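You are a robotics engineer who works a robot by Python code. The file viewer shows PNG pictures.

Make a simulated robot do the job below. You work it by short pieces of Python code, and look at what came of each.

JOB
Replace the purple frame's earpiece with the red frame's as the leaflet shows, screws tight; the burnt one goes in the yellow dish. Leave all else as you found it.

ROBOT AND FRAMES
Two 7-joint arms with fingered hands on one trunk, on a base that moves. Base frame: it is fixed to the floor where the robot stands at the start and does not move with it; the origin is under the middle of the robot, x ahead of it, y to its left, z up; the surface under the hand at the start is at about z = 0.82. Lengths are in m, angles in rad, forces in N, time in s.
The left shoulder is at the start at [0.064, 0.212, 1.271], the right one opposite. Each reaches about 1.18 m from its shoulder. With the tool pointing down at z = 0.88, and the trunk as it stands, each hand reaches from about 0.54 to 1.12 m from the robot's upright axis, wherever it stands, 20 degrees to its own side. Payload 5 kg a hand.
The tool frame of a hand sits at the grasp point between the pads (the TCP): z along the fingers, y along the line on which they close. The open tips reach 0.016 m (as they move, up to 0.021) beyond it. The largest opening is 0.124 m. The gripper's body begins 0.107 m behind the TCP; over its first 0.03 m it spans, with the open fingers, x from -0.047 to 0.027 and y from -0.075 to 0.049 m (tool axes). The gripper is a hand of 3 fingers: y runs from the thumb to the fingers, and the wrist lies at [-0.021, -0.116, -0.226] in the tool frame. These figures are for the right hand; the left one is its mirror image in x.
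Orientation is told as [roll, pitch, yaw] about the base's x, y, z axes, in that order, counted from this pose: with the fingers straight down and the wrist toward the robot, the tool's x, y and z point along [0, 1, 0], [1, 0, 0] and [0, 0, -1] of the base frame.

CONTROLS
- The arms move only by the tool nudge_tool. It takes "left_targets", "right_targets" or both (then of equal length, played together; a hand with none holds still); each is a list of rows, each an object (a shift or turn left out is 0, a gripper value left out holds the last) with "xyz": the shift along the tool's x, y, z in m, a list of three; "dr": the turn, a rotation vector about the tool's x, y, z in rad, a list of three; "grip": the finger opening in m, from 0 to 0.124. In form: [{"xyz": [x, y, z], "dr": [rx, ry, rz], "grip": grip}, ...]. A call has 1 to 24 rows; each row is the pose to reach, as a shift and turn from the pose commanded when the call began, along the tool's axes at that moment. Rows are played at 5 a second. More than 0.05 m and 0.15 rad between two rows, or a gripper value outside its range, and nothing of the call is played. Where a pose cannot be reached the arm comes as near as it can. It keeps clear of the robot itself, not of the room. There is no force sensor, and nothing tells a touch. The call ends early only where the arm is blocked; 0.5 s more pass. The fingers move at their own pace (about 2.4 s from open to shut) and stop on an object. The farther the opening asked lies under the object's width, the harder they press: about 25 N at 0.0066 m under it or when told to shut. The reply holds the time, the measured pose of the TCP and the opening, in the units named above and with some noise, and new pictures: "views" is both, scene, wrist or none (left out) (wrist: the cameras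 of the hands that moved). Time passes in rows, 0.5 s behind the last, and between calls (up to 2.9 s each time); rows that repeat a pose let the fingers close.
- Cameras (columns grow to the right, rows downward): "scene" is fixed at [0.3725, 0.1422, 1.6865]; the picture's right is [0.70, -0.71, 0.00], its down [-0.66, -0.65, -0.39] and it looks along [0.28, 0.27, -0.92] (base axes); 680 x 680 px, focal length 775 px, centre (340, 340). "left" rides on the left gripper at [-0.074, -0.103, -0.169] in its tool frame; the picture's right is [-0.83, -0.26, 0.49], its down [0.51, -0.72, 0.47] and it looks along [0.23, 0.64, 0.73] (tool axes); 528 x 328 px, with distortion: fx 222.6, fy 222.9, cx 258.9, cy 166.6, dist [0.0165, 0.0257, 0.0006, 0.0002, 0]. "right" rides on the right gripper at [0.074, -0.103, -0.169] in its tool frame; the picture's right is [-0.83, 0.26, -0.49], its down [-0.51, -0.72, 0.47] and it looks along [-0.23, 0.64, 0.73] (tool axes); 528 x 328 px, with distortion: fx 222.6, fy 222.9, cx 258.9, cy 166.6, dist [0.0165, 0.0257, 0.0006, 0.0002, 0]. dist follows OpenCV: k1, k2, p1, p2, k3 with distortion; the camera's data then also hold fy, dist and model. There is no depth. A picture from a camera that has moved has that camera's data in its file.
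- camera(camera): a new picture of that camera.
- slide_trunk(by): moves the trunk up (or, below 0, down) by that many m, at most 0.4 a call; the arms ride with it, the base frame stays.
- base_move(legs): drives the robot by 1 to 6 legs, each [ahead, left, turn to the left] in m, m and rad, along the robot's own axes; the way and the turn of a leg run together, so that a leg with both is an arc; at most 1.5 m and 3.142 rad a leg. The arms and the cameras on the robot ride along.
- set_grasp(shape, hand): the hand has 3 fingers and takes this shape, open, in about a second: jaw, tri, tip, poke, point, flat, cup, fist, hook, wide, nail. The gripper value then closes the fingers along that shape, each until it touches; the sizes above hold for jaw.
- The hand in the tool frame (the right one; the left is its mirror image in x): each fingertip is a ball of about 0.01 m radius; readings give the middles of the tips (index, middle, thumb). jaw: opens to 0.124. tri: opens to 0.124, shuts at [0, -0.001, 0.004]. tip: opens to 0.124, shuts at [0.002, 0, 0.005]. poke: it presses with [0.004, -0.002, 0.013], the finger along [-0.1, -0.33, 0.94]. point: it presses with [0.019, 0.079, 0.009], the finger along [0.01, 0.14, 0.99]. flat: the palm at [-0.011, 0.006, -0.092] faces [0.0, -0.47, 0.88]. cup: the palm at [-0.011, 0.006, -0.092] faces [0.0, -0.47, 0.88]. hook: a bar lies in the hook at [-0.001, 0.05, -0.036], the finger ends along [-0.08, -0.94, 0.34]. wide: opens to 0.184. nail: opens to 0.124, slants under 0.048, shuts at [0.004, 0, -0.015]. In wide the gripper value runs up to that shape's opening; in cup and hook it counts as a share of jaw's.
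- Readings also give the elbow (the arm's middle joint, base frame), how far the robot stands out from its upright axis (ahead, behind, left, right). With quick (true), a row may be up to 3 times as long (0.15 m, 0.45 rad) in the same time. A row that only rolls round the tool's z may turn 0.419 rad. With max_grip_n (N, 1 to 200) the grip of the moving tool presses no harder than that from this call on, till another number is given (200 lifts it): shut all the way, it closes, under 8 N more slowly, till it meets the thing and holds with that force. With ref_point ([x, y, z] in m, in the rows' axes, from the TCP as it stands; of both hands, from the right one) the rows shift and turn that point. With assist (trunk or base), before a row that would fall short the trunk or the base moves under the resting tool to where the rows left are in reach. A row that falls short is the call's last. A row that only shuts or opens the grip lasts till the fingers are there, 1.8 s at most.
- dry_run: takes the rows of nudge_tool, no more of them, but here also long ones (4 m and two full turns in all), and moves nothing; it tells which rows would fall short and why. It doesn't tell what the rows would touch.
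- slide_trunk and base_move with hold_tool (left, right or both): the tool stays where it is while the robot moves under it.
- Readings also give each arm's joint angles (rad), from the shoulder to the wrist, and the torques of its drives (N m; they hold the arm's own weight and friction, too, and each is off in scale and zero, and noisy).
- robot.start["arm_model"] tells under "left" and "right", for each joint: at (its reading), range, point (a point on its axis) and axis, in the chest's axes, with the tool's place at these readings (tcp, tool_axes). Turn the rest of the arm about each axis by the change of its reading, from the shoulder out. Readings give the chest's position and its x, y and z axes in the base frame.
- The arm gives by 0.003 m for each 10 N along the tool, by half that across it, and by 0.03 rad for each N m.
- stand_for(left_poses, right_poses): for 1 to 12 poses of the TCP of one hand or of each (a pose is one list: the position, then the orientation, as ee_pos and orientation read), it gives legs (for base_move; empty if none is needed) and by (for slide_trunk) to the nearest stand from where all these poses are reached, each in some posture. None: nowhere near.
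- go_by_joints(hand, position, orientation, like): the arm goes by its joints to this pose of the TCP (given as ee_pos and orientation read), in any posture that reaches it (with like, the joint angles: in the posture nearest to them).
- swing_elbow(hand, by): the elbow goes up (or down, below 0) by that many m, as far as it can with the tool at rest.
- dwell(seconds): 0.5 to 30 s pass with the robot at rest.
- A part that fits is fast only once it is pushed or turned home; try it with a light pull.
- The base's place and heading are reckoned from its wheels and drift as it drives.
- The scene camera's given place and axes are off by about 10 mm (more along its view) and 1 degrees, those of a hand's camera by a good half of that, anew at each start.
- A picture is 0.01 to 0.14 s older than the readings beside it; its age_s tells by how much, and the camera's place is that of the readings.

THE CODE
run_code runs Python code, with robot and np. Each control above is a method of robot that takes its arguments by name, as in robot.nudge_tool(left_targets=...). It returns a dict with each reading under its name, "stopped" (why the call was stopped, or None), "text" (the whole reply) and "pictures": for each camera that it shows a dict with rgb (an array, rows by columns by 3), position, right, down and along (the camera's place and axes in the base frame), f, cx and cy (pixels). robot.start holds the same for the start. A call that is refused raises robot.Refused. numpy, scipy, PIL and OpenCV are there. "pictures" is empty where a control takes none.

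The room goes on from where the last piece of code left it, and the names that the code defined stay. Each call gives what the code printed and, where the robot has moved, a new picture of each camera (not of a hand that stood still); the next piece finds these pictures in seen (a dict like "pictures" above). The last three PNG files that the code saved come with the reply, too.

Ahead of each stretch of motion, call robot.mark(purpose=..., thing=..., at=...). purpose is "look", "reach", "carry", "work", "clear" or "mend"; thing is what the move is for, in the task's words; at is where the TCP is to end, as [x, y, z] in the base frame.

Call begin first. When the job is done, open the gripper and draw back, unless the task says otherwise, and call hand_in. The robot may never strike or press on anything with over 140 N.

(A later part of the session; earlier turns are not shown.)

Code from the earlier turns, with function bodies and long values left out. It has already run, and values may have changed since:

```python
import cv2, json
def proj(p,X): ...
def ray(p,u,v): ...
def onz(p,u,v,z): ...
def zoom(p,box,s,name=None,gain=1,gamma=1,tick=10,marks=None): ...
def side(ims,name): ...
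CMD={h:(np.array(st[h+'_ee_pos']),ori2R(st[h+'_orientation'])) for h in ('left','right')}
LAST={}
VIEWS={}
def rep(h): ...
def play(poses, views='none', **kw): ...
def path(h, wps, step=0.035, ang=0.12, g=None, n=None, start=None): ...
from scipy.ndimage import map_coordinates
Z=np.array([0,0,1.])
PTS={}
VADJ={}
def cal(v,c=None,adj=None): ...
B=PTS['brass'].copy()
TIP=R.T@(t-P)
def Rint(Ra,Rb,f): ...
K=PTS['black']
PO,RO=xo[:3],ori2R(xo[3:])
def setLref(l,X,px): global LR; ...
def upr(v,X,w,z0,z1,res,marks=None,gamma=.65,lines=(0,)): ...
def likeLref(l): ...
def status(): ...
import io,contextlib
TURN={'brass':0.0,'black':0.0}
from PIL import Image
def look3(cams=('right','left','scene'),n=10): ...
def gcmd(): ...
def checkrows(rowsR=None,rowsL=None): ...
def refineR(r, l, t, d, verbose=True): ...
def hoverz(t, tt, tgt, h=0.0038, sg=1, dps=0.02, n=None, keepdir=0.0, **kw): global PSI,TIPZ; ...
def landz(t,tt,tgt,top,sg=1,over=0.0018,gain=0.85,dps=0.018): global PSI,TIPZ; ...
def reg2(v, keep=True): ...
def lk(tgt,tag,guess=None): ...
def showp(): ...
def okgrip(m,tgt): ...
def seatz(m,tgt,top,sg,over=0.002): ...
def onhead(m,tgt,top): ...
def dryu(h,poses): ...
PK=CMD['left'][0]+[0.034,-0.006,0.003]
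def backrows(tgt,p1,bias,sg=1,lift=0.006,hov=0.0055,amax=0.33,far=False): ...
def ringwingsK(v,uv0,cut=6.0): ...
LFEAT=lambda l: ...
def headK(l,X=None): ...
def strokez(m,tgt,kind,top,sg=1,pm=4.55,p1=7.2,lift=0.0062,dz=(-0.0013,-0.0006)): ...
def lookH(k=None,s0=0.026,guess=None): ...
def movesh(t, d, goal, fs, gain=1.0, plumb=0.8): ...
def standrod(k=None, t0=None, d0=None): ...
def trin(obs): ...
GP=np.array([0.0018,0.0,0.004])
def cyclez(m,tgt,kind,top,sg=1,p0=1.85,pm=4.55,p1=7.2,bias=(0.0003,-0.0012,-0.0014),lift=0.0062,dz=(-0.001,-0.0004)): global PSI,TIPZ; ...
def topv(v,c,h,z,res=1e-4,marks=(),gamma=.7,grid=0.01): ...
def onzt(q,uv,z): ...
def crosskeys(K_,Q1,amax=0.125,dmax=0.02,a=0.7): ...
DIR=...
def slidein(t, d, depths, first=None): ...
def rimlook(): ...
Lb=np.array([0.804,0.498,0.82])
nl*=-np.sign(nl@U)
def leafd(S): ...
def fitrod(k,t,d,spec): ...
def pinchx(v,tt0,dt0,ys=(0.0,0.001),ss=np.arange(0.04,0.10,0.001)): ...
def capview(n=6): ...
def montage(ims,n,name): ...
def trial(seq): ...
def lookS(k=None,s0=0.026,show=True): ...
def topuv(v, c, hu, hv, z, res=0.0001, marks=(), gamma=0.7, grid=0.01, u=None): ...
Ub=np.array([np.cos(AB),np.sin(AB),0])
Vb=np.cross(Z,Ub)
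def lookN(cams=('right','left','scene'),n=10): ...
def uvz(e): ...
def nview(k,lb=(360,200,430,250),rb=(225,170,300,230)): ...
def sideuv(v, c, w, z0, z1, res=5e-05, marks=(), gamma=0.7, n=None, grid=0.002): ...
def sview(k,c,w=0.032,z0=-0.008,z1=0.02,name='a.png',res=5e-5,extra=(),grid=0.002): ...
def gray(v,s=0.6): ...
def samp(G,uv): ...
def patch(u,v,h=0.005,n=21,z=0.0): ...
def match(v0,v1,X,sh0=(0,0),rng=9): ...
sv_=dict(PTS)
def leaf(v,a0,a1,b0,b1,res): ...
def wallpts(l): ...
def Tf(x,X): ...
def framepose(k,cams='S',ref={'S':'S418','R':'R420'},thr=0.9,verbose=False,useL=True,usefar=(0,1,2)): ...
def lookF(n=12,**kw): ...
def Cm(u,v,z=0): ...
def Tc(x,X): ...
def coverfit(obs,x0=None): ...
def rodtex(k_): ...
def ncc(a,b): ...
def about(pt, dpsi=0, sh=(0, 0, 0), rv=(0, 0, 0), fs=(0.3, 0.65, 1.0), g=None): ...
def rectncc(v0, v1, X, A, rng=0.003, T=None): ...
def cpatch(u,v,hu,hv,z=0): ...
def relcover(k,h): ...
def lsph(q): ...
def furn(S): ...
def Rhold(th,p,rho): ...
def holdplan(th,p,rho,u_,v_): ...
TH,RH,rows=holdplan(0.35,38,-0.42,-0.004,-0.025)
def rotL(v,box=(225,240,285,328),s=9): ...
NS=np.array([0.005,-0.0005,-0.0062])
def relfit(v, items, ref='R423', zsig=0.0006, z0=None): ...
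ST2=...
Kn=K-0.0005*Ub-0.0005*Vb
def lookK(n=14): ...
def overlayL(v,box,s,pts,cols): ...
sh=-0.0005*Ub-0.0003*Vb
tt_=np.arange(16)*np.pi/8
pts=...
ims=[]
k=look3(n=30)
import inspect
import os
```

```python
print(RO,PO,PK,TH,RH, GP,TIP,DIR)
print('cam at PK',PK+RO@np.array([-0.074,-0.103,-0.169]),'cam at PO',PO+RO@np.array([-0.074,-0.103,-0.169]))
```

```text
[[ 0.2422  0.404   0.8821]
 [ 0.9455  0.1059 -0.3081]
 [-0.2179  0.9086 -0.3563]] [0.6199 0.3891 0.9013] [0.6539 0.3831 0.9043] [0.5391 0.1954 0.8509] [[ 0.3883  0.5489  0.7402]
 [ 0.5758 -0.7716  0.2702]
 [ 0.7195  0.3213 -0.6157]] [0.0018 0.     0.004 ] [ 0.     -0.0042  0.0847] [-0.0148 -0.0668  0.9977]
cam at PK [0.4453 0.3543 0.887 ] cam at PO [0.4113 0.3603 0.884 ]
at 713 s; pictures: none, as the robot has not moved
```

```python
PTS.update(sv_)
PR0,RR0=CMD['right']; PL0,RL0=CMD['left']
wl=[(PL0+[-0.003,0,0.014],RL0),(PL0+[-0.02,0.03,0.042],Rint(RL0,RO,0.25)),(np.array([0.555,0.33,0.905]),Rint(RL0,RO,0.75)),(PK,RO)]
rowsL=path('left',wl,step=0.03,ang=0.11); n=len(rowsL)
rowsR=path('right',[(PR0+[0,0,0.03],RR0),(PR0+[0.004,-0.005,0.11],RR0)],n=max(5,n//2)); rowsR+= [rowsR[-1]]*(n-len(rowsR))
print(n); checkrows(rowsR,rowsL)
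print(dryu('left',rowsL)); print(dryu('right',rowsR))
for r_ in rowsL: print(np.round(r_[0],3))
```

```text
15
hands 0.020 room R [0.192 0.314 0.039] L [0.047 0.506 0.024] err 0.000 0.000 end R [ 2.16  0.21 -1.92  1.69 -1.58  0.6  -2.93  1.33] L [0.25 0.59 0.02 1.88 0.4  0.18 0.42 0.87]
every row is in reach
every row is in reach
[0.536 0.195 0.865]
[0.53  0.199 0.875]
[0.524 0.208 0.883]
[0.52 0.22 0.89]
[0.52  0.234 0.894]
[0.522 0.251 0.897]
[0.528 0.271 0.9  ]
[0.535 0.292 0.903]
[0.544 0.312 0.904]
[0.554 0.329 0.905]
[0.569 0.344 0.905]
[0.589 0.356 0.905]
[0.612 0.367 0.905]
[0.635 0.376 0.905]
[0.654 0.383 0.904]
at 713 s; pictures: scene
```

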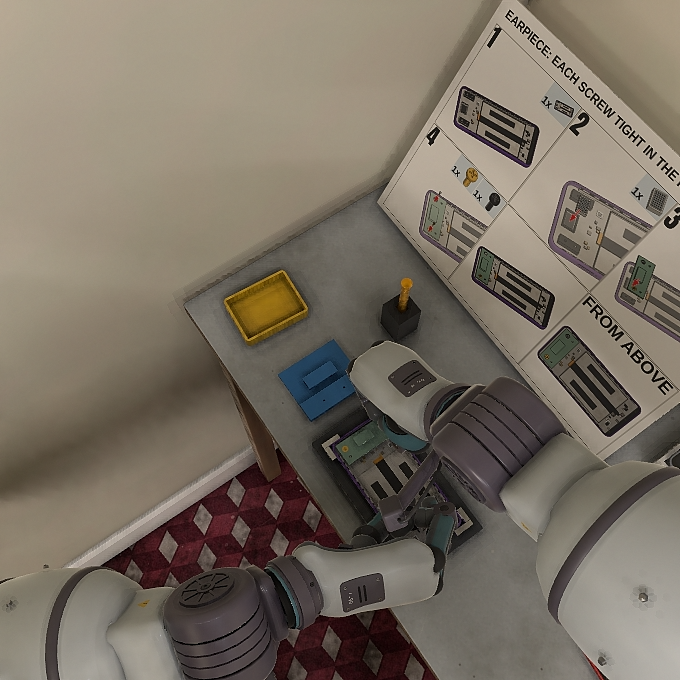

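```python
rowsR=path('right',[(PR0+[0,0,0.03],RR0),(PR0+[0.004,-0.005,0.11],RR0)],n=6); rowsR+= [rowsR[-1]]*(n-len(rowsR))
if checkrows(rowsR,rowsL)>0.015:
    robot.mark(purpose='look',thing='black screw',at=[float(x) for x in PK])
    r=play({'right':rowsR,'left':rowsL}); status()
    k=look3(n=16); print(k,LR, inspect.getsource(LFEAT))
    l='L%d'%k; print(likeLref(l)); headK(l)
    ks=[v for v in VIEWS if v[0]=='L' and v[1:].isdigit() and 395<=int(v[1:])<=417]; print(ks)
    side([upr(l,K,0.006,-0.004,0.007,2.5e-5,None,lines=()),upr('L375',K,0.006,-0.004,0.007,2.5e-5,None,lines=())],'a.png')
```

```text
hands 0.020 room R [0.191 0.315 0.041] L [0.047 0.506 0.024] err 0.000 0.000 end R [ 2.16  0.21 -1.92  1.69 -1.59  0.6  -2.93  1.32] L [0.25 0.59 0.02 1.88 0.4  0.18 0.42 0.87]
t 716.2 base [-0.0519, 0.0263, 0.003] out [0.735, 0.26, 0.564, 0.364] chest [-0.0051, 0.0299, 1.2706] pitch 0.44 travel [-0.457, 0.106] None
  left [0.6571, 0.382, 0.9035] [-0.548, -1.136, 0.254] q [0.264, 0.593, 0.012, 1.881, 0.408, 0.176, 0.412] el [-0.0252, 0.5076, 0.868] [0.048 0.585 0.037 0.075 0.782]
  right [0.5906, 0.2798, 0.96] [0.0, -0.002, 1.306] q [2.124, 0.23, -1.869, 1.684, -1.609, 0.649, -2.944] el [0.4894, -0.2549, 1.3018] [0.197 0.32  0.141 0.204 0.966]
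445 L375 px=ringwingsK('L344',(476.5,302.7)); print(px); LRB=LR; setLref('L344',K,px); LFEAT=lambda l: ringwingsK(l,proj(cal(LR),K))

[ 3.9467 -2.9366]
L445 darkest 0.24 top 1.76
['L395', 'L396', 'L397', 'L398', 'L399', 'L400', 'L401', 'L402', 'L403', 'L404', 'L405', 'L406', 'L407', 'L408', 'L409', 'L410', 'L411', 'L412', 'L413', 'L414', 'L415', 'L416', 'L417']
at 716 s; pictures: scene, right, left, a.png
```

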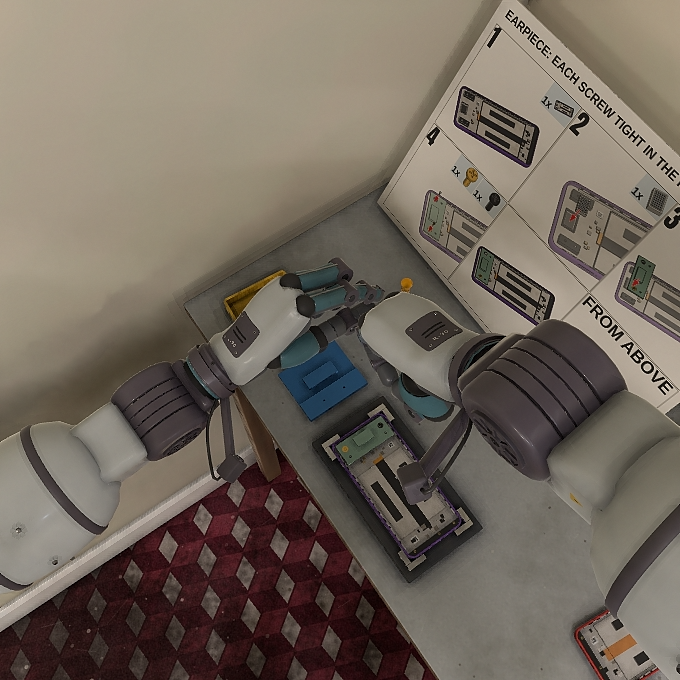

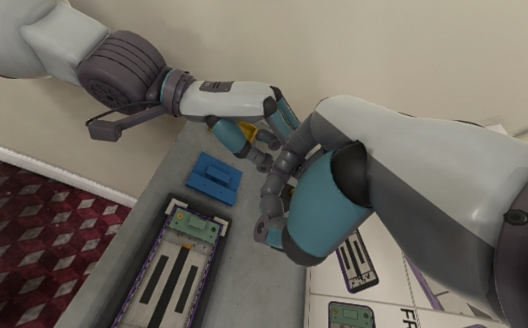

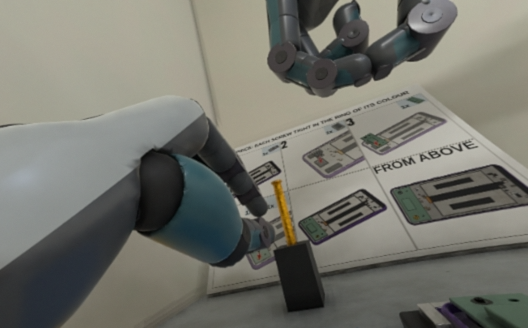

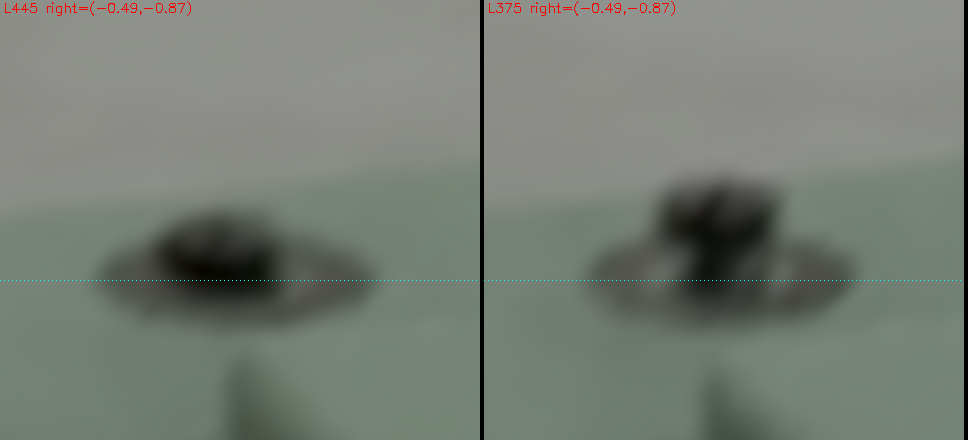

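```python
ims=[]
for v in ('L445','L417','L375'):
    ims.append(zoom(VIEWS[v],(395,278,528,328),8,gamma=.6,tick=10))
Image.fromarray(np.vstack(ims)).save('a.png')
side([zoom(VIEWS[v],(325,405,405,475),7,gamma=.7) for v in ('S445','S418')],'b.png')
Image.fromarray(zoom(VIEWS['R445'],(160,195,235,260),12,gamma=.7)).save('c.png')
```

```text
at 716 s; pictures: a.png, b.png, c.png
```

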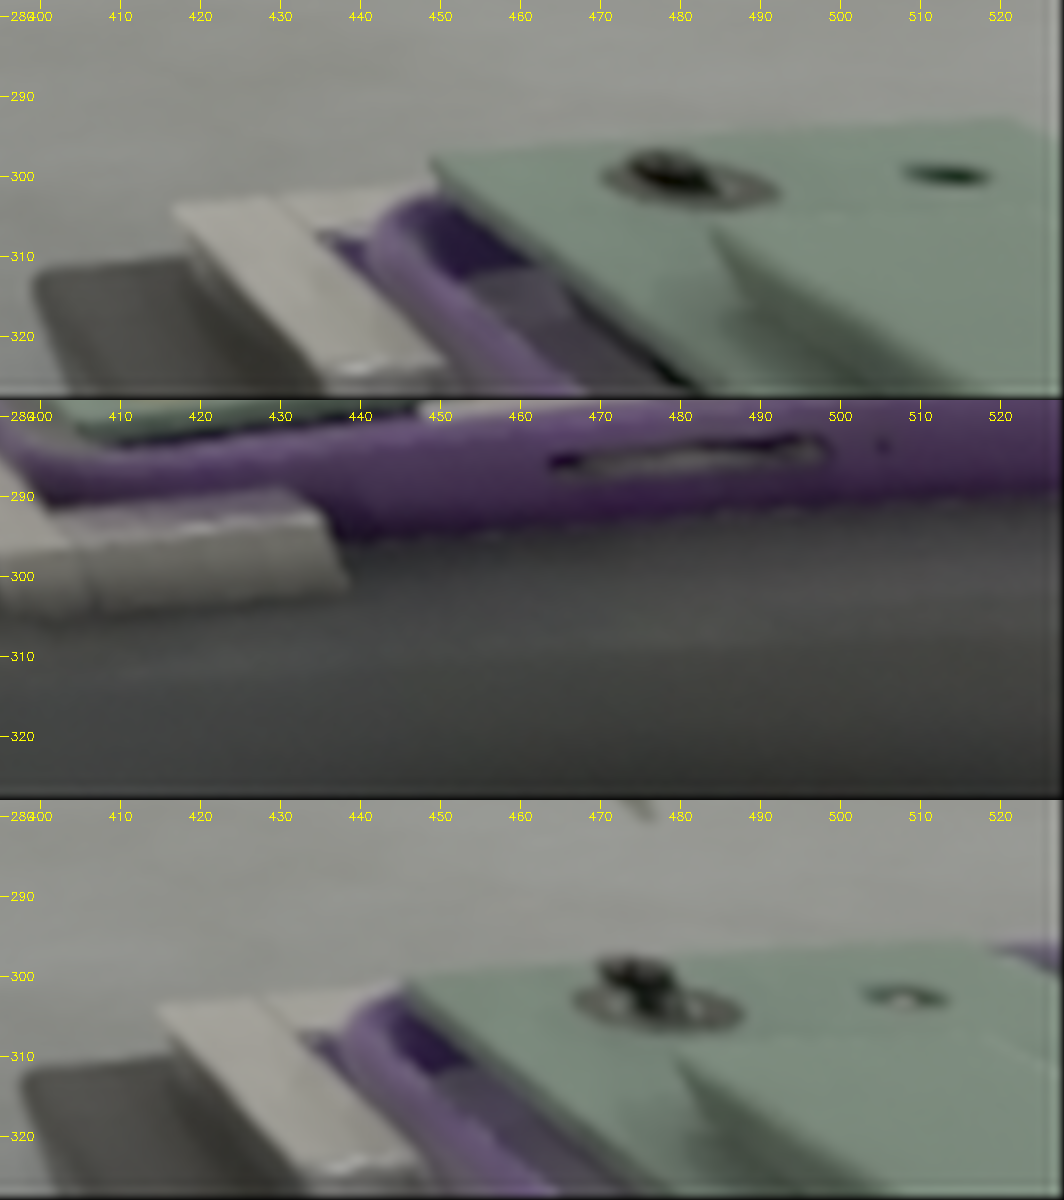

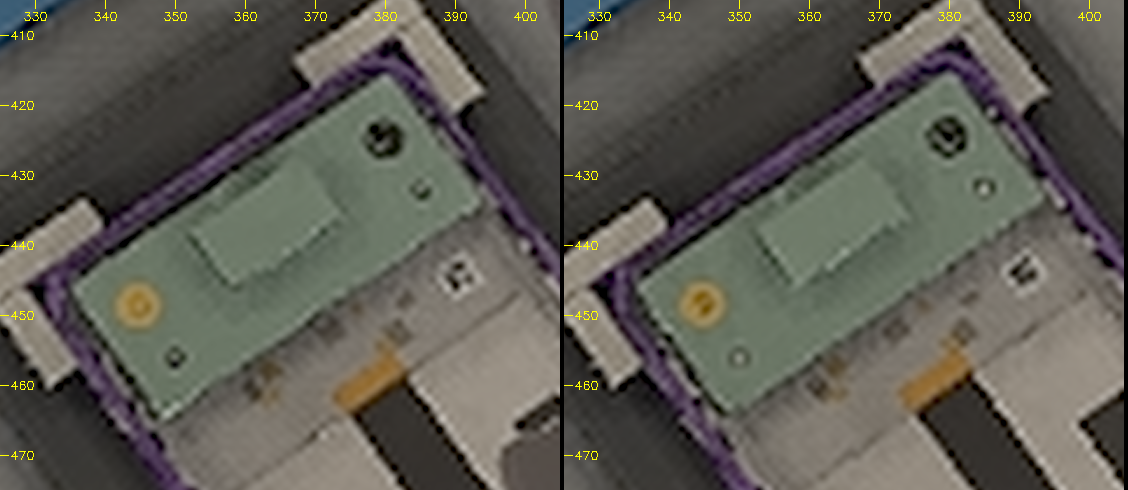

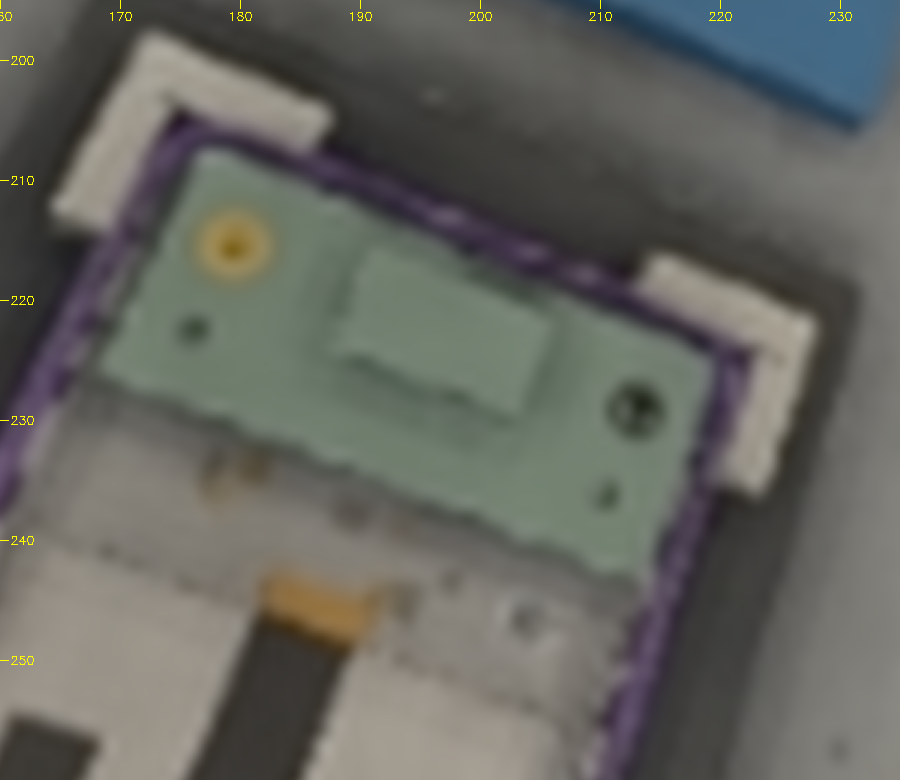

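```python
ks=[v for v in VIEWS if v[0]=='L' and v[1:].isdigit() and 344<=int(v[1:])<=417]
for v in ks:
    lg=VIEWS[v]['log']
    if np.linalg.norm(np.array(lg['left_ee_pos'])-PK)<0.008:
        try:
            with contextlib.redirect_stdout(io.StringIO()): a=headK(v)
            print(v,lg['t'],'top %.2f'%(a[1]*1e3),'Rz',lg['right_ee_pos'][2],np.round(LFEAT(v),2))
        except Exception as e: print(v,e)
```

```text
L344 466.0 top 1.60 Rz 0.9371 [476.46 302.77]
L345 466.7 top 1.58 Rz 0.9365 [477.72 302.24]
L346 467.8 top 1.36 Rz 0.9336 [476.23 302.45]
L347 473.1 top 1.46 Rz 0.9334 [475.93 303.69]
L348 478.4 top 1.84 Rz 0.9314 [475.91 303.29]
L349 479.4 top 1.82 Rz 0.937 [477.6  302.81]
L350 484.7 top 1.98 Rz 0.9353 [477.21 302.67]
L351 485.5 top 1.94 Rz 0.9325 [476.06 303.28]
L352 490.6 top 2.12 Rz 0.9313 [475.36 302.94]
L353 497.2 top 1.78 Rz 0.9287 [477.22 302.44]
L354 498.0 top 1.98 Rz 0.9363 [477.12 302.2 ]
L355 503.3 top 2.08 Rz 0.9348 [477.42 302.42]
L356 504.0 top 2.06 Rz 0.9334 [477.29 302.25]
L357 504.9 top 2.06 Rz 0.9316 [475.93 302.52]
L358 510.2 top 2.10 Rz 0.9305 [475.35 303.63]
L359 515.5 top 2.18 Rz 0.9303 [475.89 303.07]
L360 516.4 top 2.32 Rz 0.9335 [477.38 303.23]
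L361 521.7 top 2.34 Rz 0.9355 [477.05 302.53]
L362 522.7 top 2.10 Rz 0.9309 [476.61 302.46]
L363 527.9 top 2.32 Rz 0.9311 [475.28 303.21]
L364 533.1 top 2.38 Rz 0.93 [476.25 303.45]
L365 533.9 top 2.50 Rz 0.9326 [476.46 303.04]
L366 539.2 top 2.56 Rz 0.9354 [477.18 302.58]
L367 540.1 top 2.60 Rz 0.9351 [477.35 302.33]
L368 540.9 top 2.42 Rz 0.9317 [477.12 302.51]
L375 555.7 top 2.58 Rz 0.9478 [477.4  304.06]
L376 556.6 top 2.60 Rz 0.9433 [476.79 303.36]
L377 557.6 top 2.46 Rz 0.9405 [477.15 303.38]
L378 562.7 top 2.52 Rz 0.9402 [477.5  305.04]
L379 567.9 top 2.68 Rz 0.9394 [476.64 303.96]
L380 568.8 top 2.90 Rz 0.9428 [478.46 304.13]
L381 574.1 top 2.86 Rz 0.9433 [477.37 304.61]
L382 575.1 top 2.84 Rz 0.9441 [477.6  303.86]
L383 576.0 top 2.74 Rz 0.9414 [476.52 304.77]
L384 581.3 top 2.94 Rz 0.9417 [475.74 304.38]
L385 586.6 top 3.00 Rz 0.9384 [477.66 304.56]
L386 587.5 top 3.02 Rz 0.9448 [477.41 304.39]
L387 592.8 top 3.02 Rz 0.9452 [477.56 304.44]
L388 592.8 top 3.02 Rz 0.9452 [477.56 304.44]
L389 592.8 top 3.02 Rz 0.9452 [477.55 304.44]
L403 644.3 top 2.98 Rz 0.9402 [477.18 302.78]
L404 644.3 top 2.98 Rz 0.9402 [477.19 302.78]
L405 645.4 top 2.96 Rz 0.9329 [476.75 303.  ]
L406 646.4 top 3.00 Rz 0.9352 [476.59 302.85]
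L407 647.3 top 2.82 Rz 0.9305 [476.87 303.52]
L408 652.3 top 2.60 Rz 0.9303 [476.11 303.39]
L409 653.3 top 3.06 Rz 0.9359 [477.06 303.72]
L410 656.9 top 2.90 Rz 0.9334 [476.61 302.69]
L411 657.8 top 2.88 Rz 0.9326 [476.01 303.  ]
L412 663.0 top 2.78 Rz 0.9312 [476.82 304.3 ]
L413 668.2 top 2.82 Rz 0.9304 [475.79 303.44]
L414 669.1 top 3.00 Rz 0.9338 [477.48 303.32]
at 716 s; pictures: none, as the robot has not moved
```

```python
def shiftof(v0,v1,box,rng=6):
    x0,y0,x1,y1=box; vv,uu=np.mgrid[y0:y1:0.5,x0:x1:0.5]; A=np.stack([map_coordinates(VIEWS[v0]['fl'][...,c],[vv,uu],order=3) for c in range(3)],-1)
    def f(s):
        Bq=np.stack([map_coordinates(VIEWS[v1]['fl'][...,c],[vv+s[1],uu+s[0]],order=1,mode='nearest') for c in range(3)],-1); a=A-A.mean((0,1)); b=Bq-Bq.mean((0,1)); return -(a*b).sum()/np.sqrt((a*a).sum()*(b*b).sum())
    best=min([(a,b) for a in np.arange(-rng,rng+.1,1) for b in np.arange(-rng,rng+.1,1)],key=f)
    from scipy.optimize import minimize
    s=minimize(f,best,method='Nelder-Mead',options=dict(initial_simplex=np.array(best)+np.array([[0,0],[.5,0],[0,.5]]),xatol=.01)); return np.round(s.x,2),round(-s.fun,3)
for ref in('L414','L404','L389'):
    print(ref,'holder',shiftof(ref,'L445',(392,298,430,320)),'frame corner',shiftof(ref,'L445',(432,302,446,314)),'cover corner',shiftof(ref,'L445',(444,294,460,301)),'block',shiftof(ref,'L445',(476,308,500,324)),'head',shiftof(ref,'L445',(466,293,482,299)))
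ims=[]
for v in('L414','L445'):
    s=shiftof('L414',v,(432,302,446,314))[0]; ims.append(zoom(VIEWS[v],(430+s[0],288+s[1],520+s[0],318+s[1]),12,gamma=.6,tick=0))
    for x in range(0,1080,60): ims[-1][::6,x]=(255,255,0)
    for y in range(0,360,60): ims[-1][y,::6]=(255,255,0)
Image.fromarray(np.vstack(ims)).save('a.png')
q=cal('L414'); print([np.round(proj(q,K+d*1e-3)-proj(q,K),2) for d in (Ub,Vb,Z)])
```

```text
L414 holder (array([1.72, 0.61]), np.float64(0.996)) frame corner (array([2.84, 1.1 ]), np.float64(0.98)) cover corner (array([ 3.17, -2.11]), np.float64(0.958)) block (array([ 3.89, -2.59]), np.float64(0.992)) head (array([3.86, 0.91]), np.float64(0.968))
L404 holder (array([1.85, 0.95]), np.float64(0.997)) frame corner (array([3.15, 1.41]), np.float64(0.982)) cover corner (array([ 3.75, -1.57]), np.float64(0.966)) block (array([ 4.48, -1.68]), np.float64(0.995)) head (array([4.39, 1.86]), np.float64(0.96))
L389 holder (array([ 1.62, -0.14]), np.float64(0.995)) frame corner (array([2.78, 0.27]), np.float64(0.985)) cover corner (array([ 2.79, -2.79]), np.float64(0.958)) block (array([ 4.27, -3.62]), np.float64(0.988)) head (array([ 4.03, -0.25]), np.float64(0.961))
[array([-1.48, -0.93]), array([-2.87,  0.17]), array([-1.41, -2.66])]
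at 716 s; pictures: a.png
```

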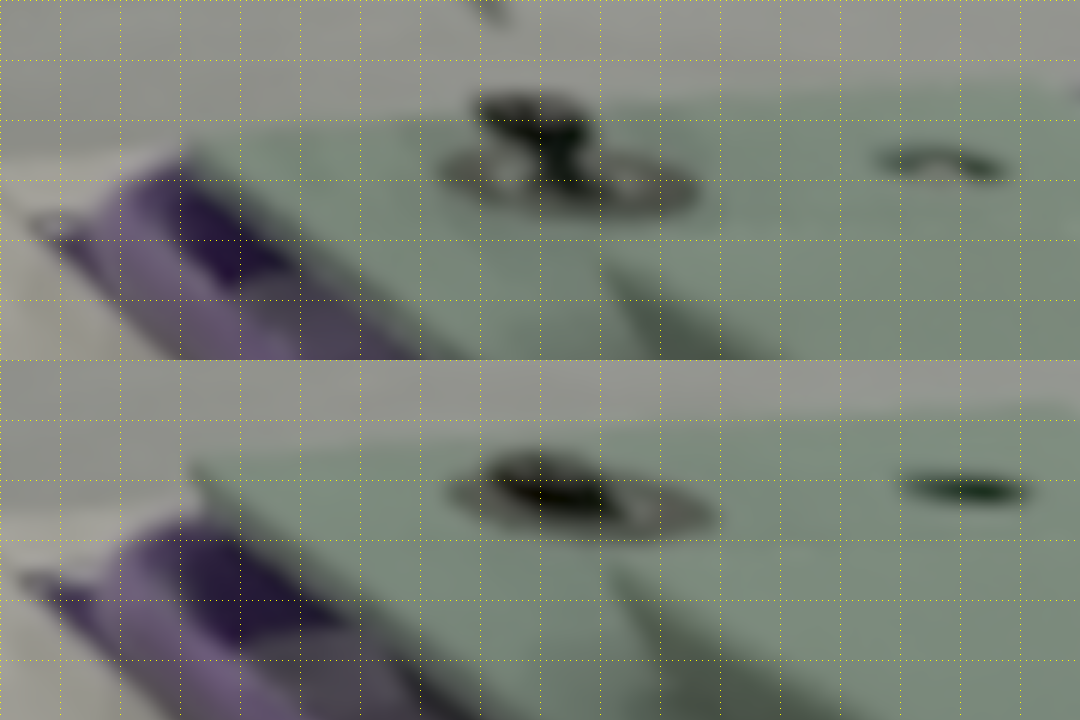

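```python
ims=[]
ks=[v for v in VIEWS if v[0]=='L' and v[1:].isdigit() and 300<=int(v[1:])<=343]
for v in ks:
    lg=VIEWS[v]['log']
    if np.linalg.norm(np.array(lg['left_ee_pos'])-PO)<0.008:
        im=upr(v,B,0.005,-0.002,0.008,5e-5,None,lines=()); im[:14]=0; cv2.putText(im,'%s t%.0f z%.1f'%(v,lg['t'],(lg['right_ee_pos'][2]-0.9)*1e3),(2,11),0,.45,(255,255,0),1); ims.append(im)
print(len(ims)); montage(ims[-30:],6,'a.png')
ims=[]
for k in list(range(375,390))+list(range(403,415)):
    v='L%d'%k; lg=VIEWS[v]['log']; im=upr(v,K,0.005,-0.002,0.008,5e-5,None,lines=()); im[:14]=0; cv2.putText(im,'%s t%.0f z%.1f'%(v,lg['t'],(lg['right_ee_pos'][2]-0.9)*1e3),(2,11),0,.45,(255,255,0),1); ims.append(im)
montage(ims,6,'b.png')
```

```text
36
at 716 s; pictures: a.png, b.png
```

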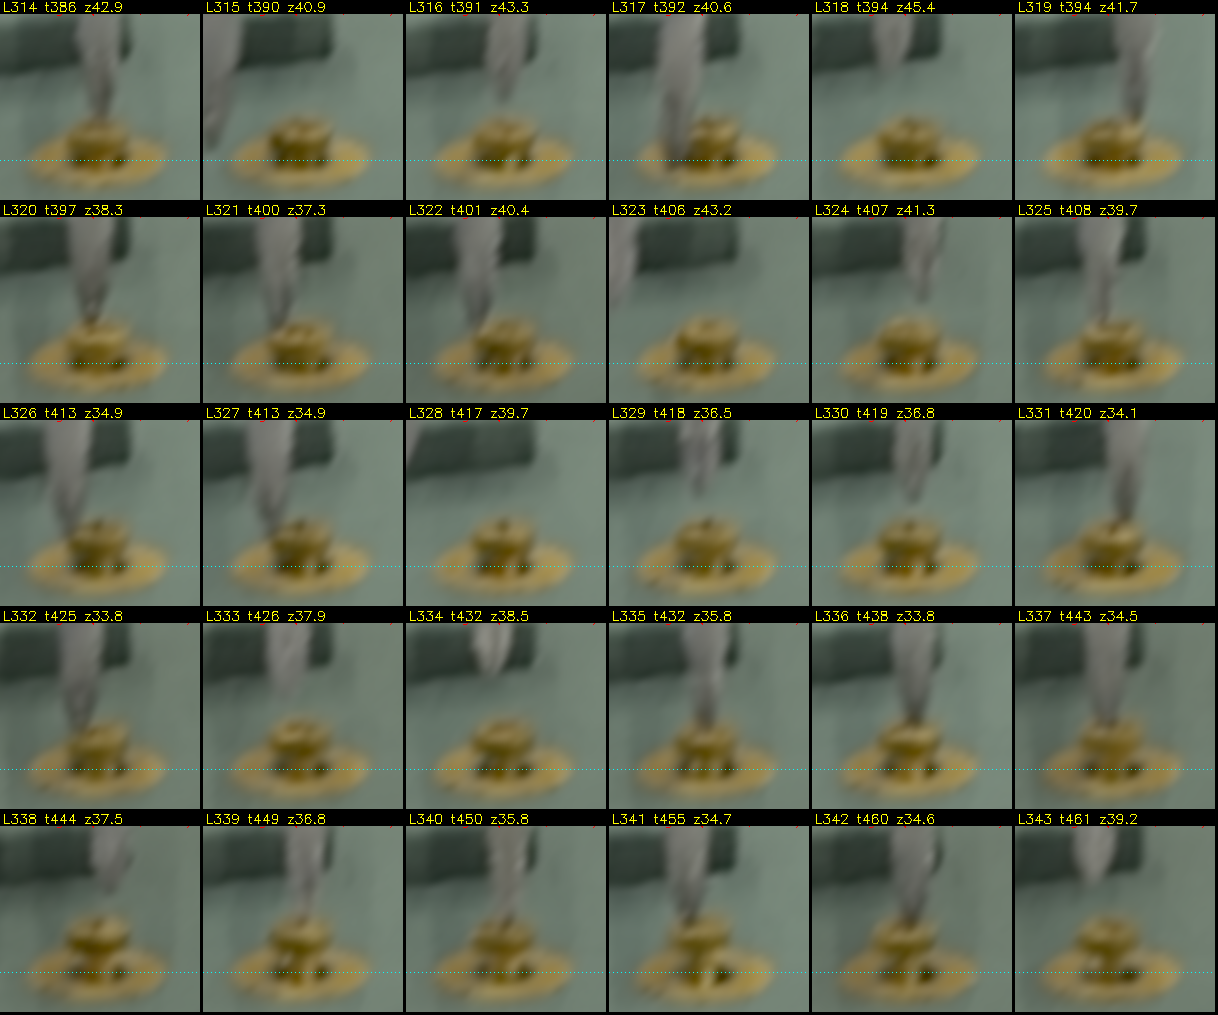

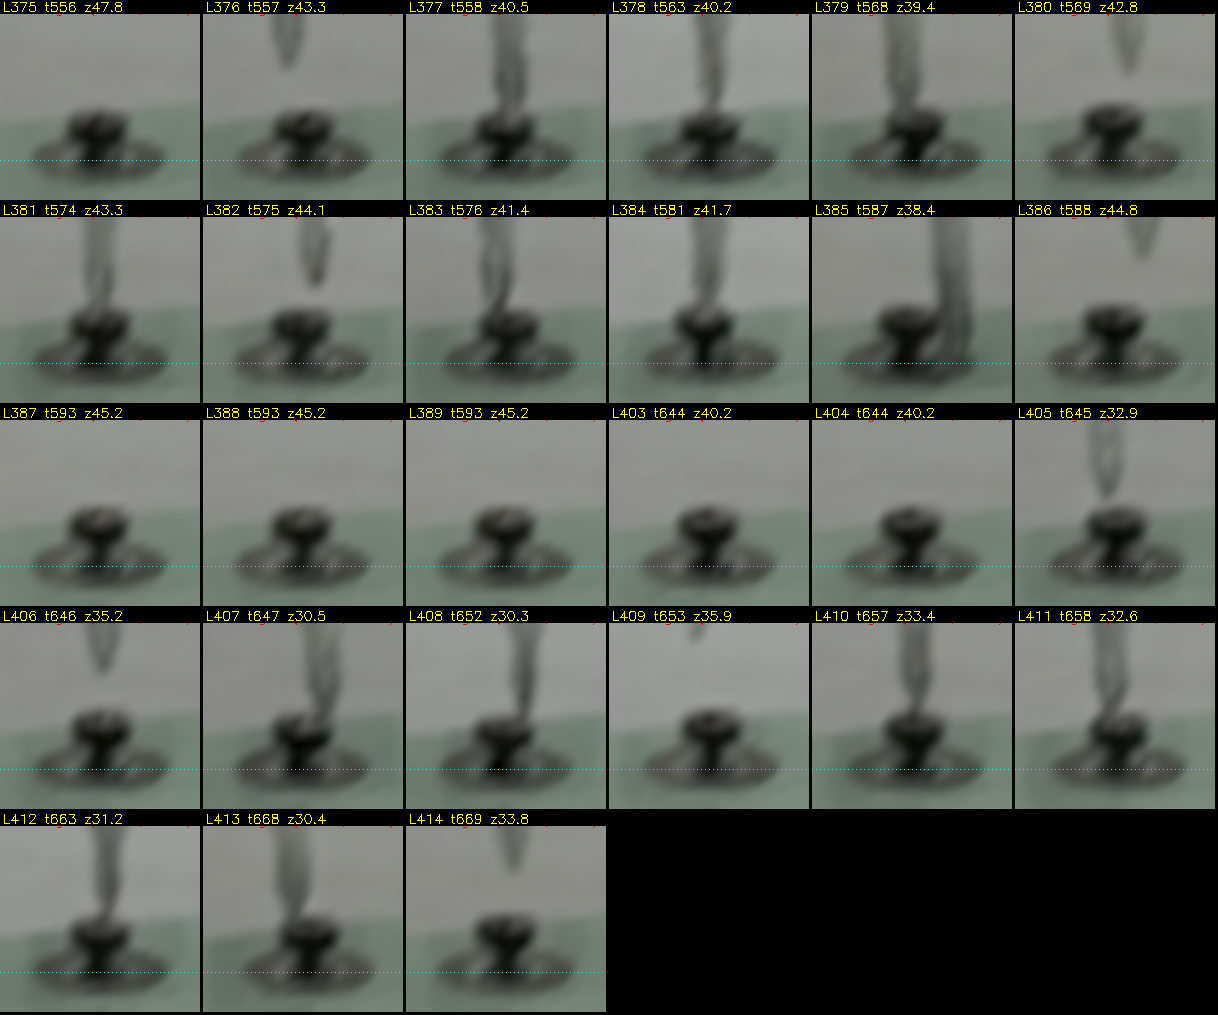

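```python
def band(l,X,z0,z1,w=0.0045,res=2e-5):
    q=cal(l); n=np.cross(Z,X-q['position']); n/=-np.linalg.norm(n); xs=np.arange(-w,w,res); zs=np.linspace(z0,z1,7); f=VIEWS[l]['fl']
    uv=proj(q,X+xs[None,:,None]*n+zs[:,None,None]*Z); return xs,np.stack([map_coordinates(f[...,c],[uv[...,1],uv[...,0]],order=3,mode='nearest').mean(0) for c in range(3)],-1)
def edge2(xs,y,r,tol=0.0007):
    g=np.gradient(y); out=[]
    for sg in(-1,1):
        m=np.abs(xs-sg*r)<tol; w=np.clip(-sg*g[m],0,None)**2; out.append((w*xs[m]).sum()/w.sum())
    return np.array(out)*1e3
for k in list(range(375,390))+list(range(403,415))+[445]:
    l='L%d'%k; z=0.0019 if k>379 else 0.0015
    if k==445: z=0.0007
    xs,C=band(l,K,z-0.0002,z+0.0002); h=edge2(xs,-C.mean(1),0.0015); xs,C=band(l,K,-0.0001,0.0003); r=edge2(xs,-C.mean(1),0.0033)
    print(k,'head',np.round(h,2),'ring',np.round(r,2),'off %.2f'%(h.mean()-r.mean()))
for k in range(326,344):
    l='L%d'%k; z=0.0016 if k>333 else 0.0012
    yl=lambda C:(C[:,0]-C[:,2])/(C.mean(1)+10)
    xs,C=band(l,B,z-0.0002,z+0.0002); h=edge2(xs,yl(C),0.0015); xs,C=band(l,B,-0.0002,0.0002); r=edge2(xs,yl(C),0.0033)
    print(k,'head',np.round(h,2),'ring',np.round(r,2),'off %.2f'%(h.mean()-r.mean()))
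```

```text
375 head [-1.68  1.31] ring [-3.42  3.23] off -0.09
376 head [-1.5   1.47] ring [-3.28  3.34] off -0.04
377 head [-1.55  1.42] ring [-3.34  3.32] off -0.05
378 head [-1.45  1.51] ring [-3.33  3.36] off 0.02
379 head [-1.36  1.53] ring [-3.13  3.41] off -0.05
380 head [-1.61  1.37] ring [-3.44  3.24] off -0.02
381 head [-1.54  1.43] ring [-3.34  3.34] off -0.05
382 head [-1.6   1.35] ring [-3.41  3.27] off -0.06
383 head [-1.39  1.63] ring [-3.1   3.42] off -0.04
384 head [-1.72  1.2 ] ring [-3.19  3.44] off -0.38
385 head [-1.7   1.32] ring [-3.47  3.1 ] off -0.00
386 head [-1.57  1.39] ring [-3.32  3.25] off -0.05
387 head [-1.59  1.35] ring [-3.39  3.28] off -0.06
388 head [-1.59  1.35] ring [-3.38  3.28] off -0.07
389 head [-1.59  1.36] ring [-3.39  3.28] off -0.06
403 head [-1.6  1.4] ring [-3.37  3.28] off -0.06
404 head [-1.61  1.39] ring [-3.38  3.28] off -0.06
405 head [-1.46  1.51] ring [-3.26  3.37] off -0.03
406 head [-1.43  1.53] ring [-3.26  3.4 ] off -0.02
407 head [-1.56  1.5 ] ring [-3.34  3.25] off 0.01
408 head [-1.61  1.4 ] ring [-3.3   3.23] off -0.07
409 head [-1.4   1.58] ring [-3.25  3.44] off -0.01
410 head [-1.4   1.57] ring [-3.23  3.53] off -0.06
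411 head [-1.34  1.6 ] ring [-3.12  3.48] off -0.05
412 head [-1.5   1.47] ring [-3.35  3.39] off -0.03
413 head [-1.21  1.77] ring [-2.98  3.52] off 0.01
414 head [-1.54  1.41] ring [-3.45  3.34] off -0.01
445 head [-2.01  1.07] ring [-3.54  3.33] off -0.37
326 head [-1.61  1.24] ring [-3.42  3.17] off -0.06
327 head [-1.61  1.25] ring [-3.42  3.17] off -0.05
328 head [-1.72  1.22] ring [-3.37  3.16] off -0.14
329 head [-1.69  1.25] ring [-3.42  3.16] off -0.09
330 head [-1.67  1.26] ring [-3.39  3.14] off -0.08
331 head [-1.76  1.26] ring [-3.38  3.16] off -0.14
332 head [-1.69  1.24] ring [-3.42  3.15] off -0.09
333 head [-1.72  1.15] ring [-3.44  3.16] off -0.15
334 head [-1.68  1.32] ring [-3.43  3.17] off -0.04
335 head [-1.67  1.34] ring [-3.42  3.13] off -0.03
336 head [-1.66  1.38] ring [-3.37  3.1 ] off -0.00
337 head [-1.74  1.32] ring [-3.44  3.11] off -0.05
338 head [-1.61  1.31] ring [-3.39  3.18] off -0.05
339 head [-1.6   1.31] ring [-3.41  3.15] off -0.01
340 head [-1.63  1.3 ] ring [-3.4   3.12] off -0.02
341 head [-1.8   1.01] ring [-3.46  3.11] off -0.22
342 head [-1.89  1.09] ring [-3.44  3.08] off -0.22
343 head [-1.85  1.13] ring [-3.49  3.17] off -0.19
at 716 s; pictures: none, as the robot has not moved
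```

```python
from scipy.optimize import minimize
def upg(l,X,xs,zs):
    q=cal(l); n=np.cross(Z,X-q['position']); n/=-np.linalg.norm(n); uv=proj(q,X+xs[None,:,None]*n+zs[:,None,None]*Z); return map_coordinates(VIEWS[l]['fl'].mean(2),[uv[...,1],uv[...,0]],order=3,mode='nearest')
def fitsh(ref,l,X,xs,zs,x0=(0,0)):
    A=upg(ref,X,xs,zs); A=A-A.mean(); A/=np.linalg.norm(A)
    def f(s):
        b=upg(l,X,xs+s[0]*1e-3,zs+s[1]*1e-3); b=b-b.mean(); return -(A*b).sum()/np.linalg.norm(b)
    s=minimize(f,x0,method='Nelder-Mead',options=dict(initial_simplex=np.array(x0)+np.array([[0,0],[.15,0],[0,.15]]),xatol=.004,fatol=1e-6)); return s.x,-s.fun
def headfine(l,ref='L404'):
    xs=np.r_[np.arange(-0.0024,-0.0009,1e-4),np.arange(0.001,0.0025,1e-4)]; h,c=fitsh(ref,l,K,xs,np.arange(0.0012,0.0034,1e-4))
    xr=np.r_[np.arange(-0.0044,-0.0022,1e-4),np.arange(0.0023,0.0045,1e-4)]; r,c2=fitsh(ref,l,K,xr,np.arange(-0.0016,0.0015,1e-4)); return h,r,c,c2
for k in list(range(379,390))+list(range(403,415)):
    h,r,c,c2=headfine('L%d'%k); print(k,'head-ring',np.round(h-r,2),'head',np.round(h,2),'%.3f %.3f'%(c,c2))
```

```text
379 head-ring [ 0.03 -0.28] head [ 0.15 -0.25] 0.968 0.953
380 head-ring [-0.08 -0.14] head [-0.08 -0.12] 0.990 0.969
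381 head-ring [-0.   -0.15] head [ 0.03 -0.11] 0.990 0.974
382 head-ring [-0.1  -0.16] head [-0.09 -0.16] 0.982 0.963
383 head-ring [-0.01 -0.21] head [ 0.15 -0.19] 0.978 0.950
384 head-ring [-0.27 -0.08] head [-0.19 -0.03] 0.979 0.957
385 head-ring [0.34 0.05] head [0.43 0.01] 0.729 0.903
386 head-ring [-0.02  0.01] head [-0.05  0.01] 0.993 0.982
387 head-ring [-0.04 -0.02] head [-0.04 -0.01] 0.996 0.988
388 head-ring [-0.04 -0.02] head [-0.04 -0.01] 0.997 0.989
389 head-ring [-0.04 -0.01] head [-0.03 -0.  ] 0.996 0.989
403 head-ring [ 0. -0.] head [ 0. -0.] 1.000 1.000
404 head-ring [0. 0.] head [0. 0.] 1.000 1.000
405 head-ring [ 0.05 -0.04] head [ 0.12 -0.01] 0.996 0.970
406 head-ring [ 0.07 -0.04] head [ 0.13 -0.02] 0.997 0.978
407 head-ring [ 0.06 -0.19] head [ 0.05 -0.17] 0.944 0.973
408 head-ring [ 0.03 -0.22] head [-0.02 -0.22] 0.948 0.972
409 head-ring [ 0.11 -0.01] head [0.21 0.02] 0.987 0.971
410 head-ring [ 0.09 -0.03] head [ 0.17 -0.06] 0.993 0.945
411 head-ring [ 0.08 -0.12] head [ 0.22 -0.11] 0.990 0.946
412 head-ring [ 0.01 -0.16] head [ 0.04 -0.15] 0.976 0.972
413 head-ring [ 0.07 -0.16] head [ 0.32 -0.15] 0.966 0.932
414 head-ring [-0.02 -0.02] head [0.02 0.01] 0.996 0.976
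at 716 s; pictures: none, as the robot has not moved
```

```python
P,R=VIEWS['R445']['tcp']; F=[P+R@np.array(LAST['right_fingertips'][i]) for i in(0,2)]
Image.fromarray(zoom(VIEWS['L445'],(265,20,425,110),7,gamma=.55,marks=proj(cal('L445'),np.array(F+[P])))).save('a.png')
for k in range(418,446):
    if 'R%d'%k in VIEWS:
        lg=VIEWS['R%d'%k]['log']; print(k,lg['t'],lg['right_ee_pos'],np.round(lg['right_orientation'],2),lg['right_finger_gap'],lg['right_fingertips'][0],lg['right_fingertips'][2],lg['right_joint torques'][:4])
side([zoom(VIEWS['L%d'%k],(330,180,440,260),5,gamma=.6) for k in (422,424)],'b.png')
```

```text
418 675.0 [0.6935, 0.3542, 0.9188] [ 0.02 -0.07  0.92] 0.0091 [0.0044, 0.0128, 0.004] [0.0023, -0.0127, 0.0028] [46.43, 1.09, 20.48, -1.62]
419 675.9 [0.6936, 0.3543, 0.9189] [ 0.02 -0.07  0.92] 0.1174 [-0.0001, 0.0699, 0.0029] [-0.0001, -0.0677, 0.0043] [46.72, 1.14, 19.36, -1.42]
420 679.0 [0.5641, 0.2879, 0.8564] [-0.   -0.01  1.38] 0.0184 [0.0064, 0.015, -0.0157] [0.0032, -0.0194, -0.0182] [43.49, -0.39, 18.67, 0.15]
421 679.9 [0.5619, 0.2874, 0.8417] [-0.   -0.    1.38] 0.0196 [0.0051, 0.0198, -0.0149] [0.004, -0.0218, -0.0155] [42.95, -0.3, 20.19, 0.45]
422 681.1 [0.5632, 0.2888, 0.8383] [-0.   -0.    1.38] 0.0144 [0.0049, 0.0178, -0.0143] [0.0031, -0.0182, -0.0165] [43.48, -0.73, 19.15, 0.74]
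423 681.7 [0.5621, 0.2853, 0.8368] [-0.   -0.    1.38] 0.014 [0.0049, 0.0178, -0.0143] [0.0031, -0.0182, -0.0165] [43.11, -0.36, 18.56, 0.08]
424 683.2 [0.562, 0.2858, 0.8363] [-0.   -0.01  1.38] 0.009 [0.0046, 0.0146, -0.0143] [0.0028, -0.0163, -0.0161] [42.21, 0.44, 17.29, 0.61]
425 684.3 [0.5619, 0.2878, 0.8395] [-0.   -0.    1.38] 0.0057 [0.006, 0.0112, -0.0157] [0.0024, -0.0152, -0.0155] [42.78, -0.73, 19.55, 0.14]
426 686.1 [0.5626, 0.2876, 0.8536] [-0.   -0.    1.38] 0.0047 [0.0062, 0.0117, -0.0144] [0.0024, -0.0152, -0.0155] [42.78, -0.24, 19.08, 0.67]
427 687.2 [0.5626, 0.2866, 0.8464] [-0.   -0.    1.38] 0.0047 [0.0062, 0.0117, -0.0144] [0.0024, -0.0152, -0.0155] [43.75, -0.11, 19.85, 0.67]
428 688.5 [0.5622, 0.287, 0.8419] [-0.   -0.01  1.38] 0.0047 [0.0062, 0.0117, -0.0144] [0.0025, -0.0145, -0.0164] [41.05, 0.04, 18.19, -0.26]
429 690.4 [0.5612, 0.2879, 0.8449] [-0.   -0.    1.38] 0.0045 [0.0062, 0.0117, -0.0144] [0.0025, -0.0145, -0.0164] [42.66, 1.11, 20.01, 1.07]
430 691.8 [0.5638, 0.2871, 0.8461] [-0.   -0.    1.38] 0.0045 [0.0062, 0.0117, -0.0144] [0.0039, -0.0146, -0.0161] [42.93, -0.34, 19.7, 0.39]
431 693.0 [0.5631, 0.2884, 0.8444] [ 0.   -0.    1.36] 0.0045 [0.0062, 0.0117, -0.0144] [0.0027, -0.0146, -0.016] [44.08, 0.21, 19.86, 0.66]
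432 694.5 [0.5632, 0.2879, 0.8465] [ 0.   -0.    1.32] 0.0045 [0.0062, 0.0117, -0.0144] [0.0027, -0.0146, -0.016] [42.67, 0.32, 19.38, 0.0]
433 695.2 [0.561, 0.2852, 0.8442] [ 0.   -0.    1.34] 0.0045 [0.0062, 0.0117, -0.0144] [0.0027, -0.0146, -0.016] [43.13, 1.02, 19.43, 0.17]
434 695.8 [0.5636, 0.2861, 0.8443] [ 0.   -0.    1.34] 0.0045 [0.0062, 0.0117, -0.0144] [0.0043, -0.0148, -0.0165] [43.64, -0.28, 20.29, 0.99]
435 696.9 [0.5628, 0.2864, 0.8392] [ 0.   -0.    1.34] 0.0045 [0.0062, 0.0117, -0.0144] [0.0043, -0.0148, -0.0165] [43.79, 0.65, 19.75, 0.49]
436 697.9 [0.5642, 0.2861, 0.8396] [-0.   -0.    1.37] 0.0042 [0.0062, 0.0117, -0.0144] [0.0043, -0.0148, -0.0165] [42.81, 0.91, 19.99, 0.22]
437 701.4 [0.5637, 0.2862, 0.8398] [-0.   -0.    1.37] 0.004 [0.0062, 0.0117, -0.0144] [0.0043, -0.0148, -0.0165] [43.34, -0.42, 19.54, 0.37]
438 702.7 [0.5637, 0.286, 0.8395] [-0.   -0.    1.37] 0.0047 [0.0062, 0.0117, -0.0144] [0.0043, -0.0148, -0.0165] [43.74, -1.18, 20.71, -0.17]
439 704.8 [0.561, 0.2858, 0.8434] [ 0.   -0.    1.38] 0.0 [0.0063, 0.0082, -0.0138] [0.0036, -0.0091, -0.0164] [42.97, 0.59, 18.39, -0.03]
440 706.5 [0.5861, 0.2817, 0.8451] [-0.   -0.    1.35] 0.0 [0.0073, 0.0072, -0.014] [0.0034, -0.0086, -0.0169] [44.21, 1.36, 19.82, -0.77]
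441 708.1 [0.5862, 0.2838, 0.8377] [ 0.   -0.    1.31] 0.0073 [0.0049, 0.0132, -0.0132] [0.0033, -0.0147, -0.0169] [44.7, 0.36, 19.63, -0.32]
442 709.4 [0.5862, 0.2848, 0.8372] [ 0.   -0.    1.31] 0.0 [0.0066, 0.0078, -0.0154] [0.0028, -0.0093, -0.0172] [43.09, -1.11, 18.85, -0.83]
443 711.1 [0.585, 0.2837, 0.8392] [ 0.   -0.    1.31] 0.0 [0.0066, 0.0078, -0.0154] [0.0028, -0.0093, -0.0172] [45.44, -0.15, 19.6, -0.44]
444 712.5 [0.5857, 0.283, 0.85] [ 0.   -0.    1.31] 0.0 [0.0066, 0.0078, -0.0154] [0.0028, -0.0093, -0.0172] [43.3, -0.02, 18.68, -1.2]
445 716.2 [0.5906, 0.2798, 0.96] [ 0.   -0.    1.31] 0.0 [0.0066, 0.0078, -0.0154] [0.0028, -0.0093, -0.0172] [42.82, 2.07, 20.11, -2.76]
at 716 s; pictures: a.png, b.png
```

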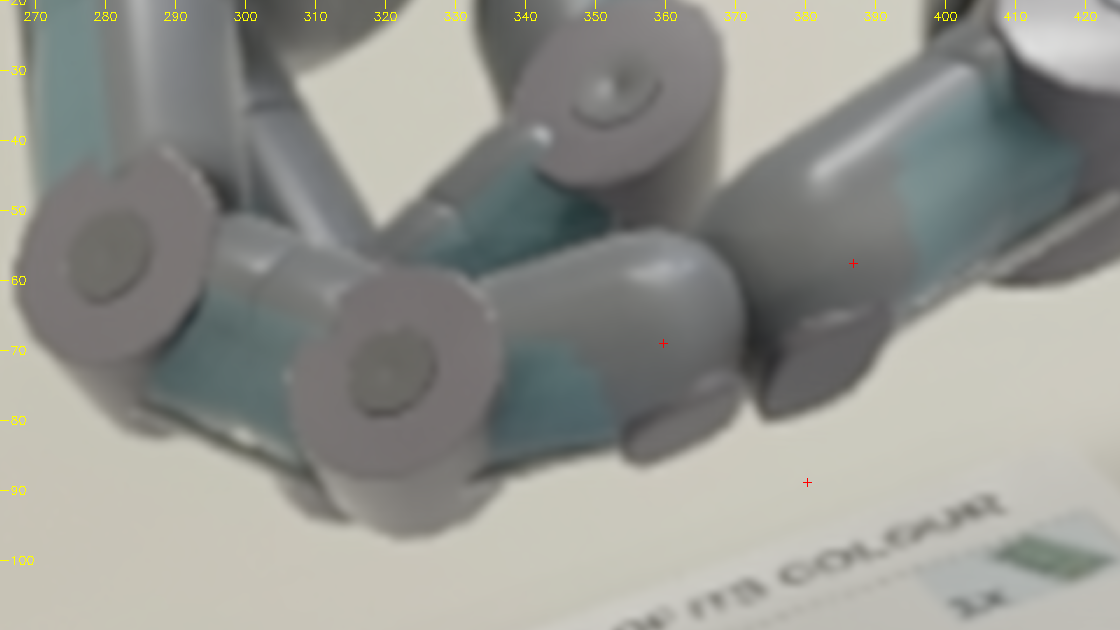

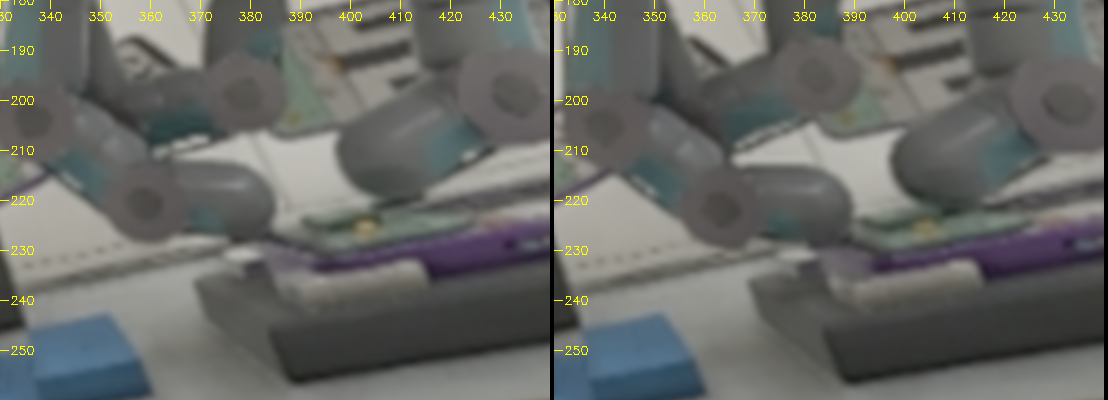

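```python
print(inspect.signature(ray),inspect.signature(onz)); print(Lb,nl)
def unproj_plane(q,uv,p0,n):
    d=ray(q,np.array(uv,float)); d=d[1] if isinstance(d,tuple) else d
    return q['position']+d*((p0-q['position'])@n)/(d@n)
side([zoom(VIEWS[v],(190,130,528,328),2.5,gamma=.7,tick=20) for v in('L404',)],'a.png')
side([zoom(VIEWS[v],(190,130,528,328),2.5,gamma=.7,tick=20) for v in('L445',)],'b.png')
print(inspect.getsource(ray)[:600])
```

```text
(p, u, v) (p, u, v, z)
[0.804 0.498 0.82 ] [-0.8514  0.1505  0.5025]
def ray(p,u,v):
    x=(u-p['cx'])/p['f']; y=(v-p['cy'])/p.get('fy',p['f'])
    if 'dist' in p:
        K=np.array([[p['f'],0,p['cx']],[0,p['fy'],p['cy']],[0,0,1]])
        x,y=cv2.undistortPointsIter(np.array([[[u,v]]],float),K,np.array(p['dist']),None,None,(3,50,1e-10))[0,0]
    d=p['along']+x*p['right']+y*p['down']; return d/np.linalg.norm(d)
at 716 s; pictures: a.png, b.png
```

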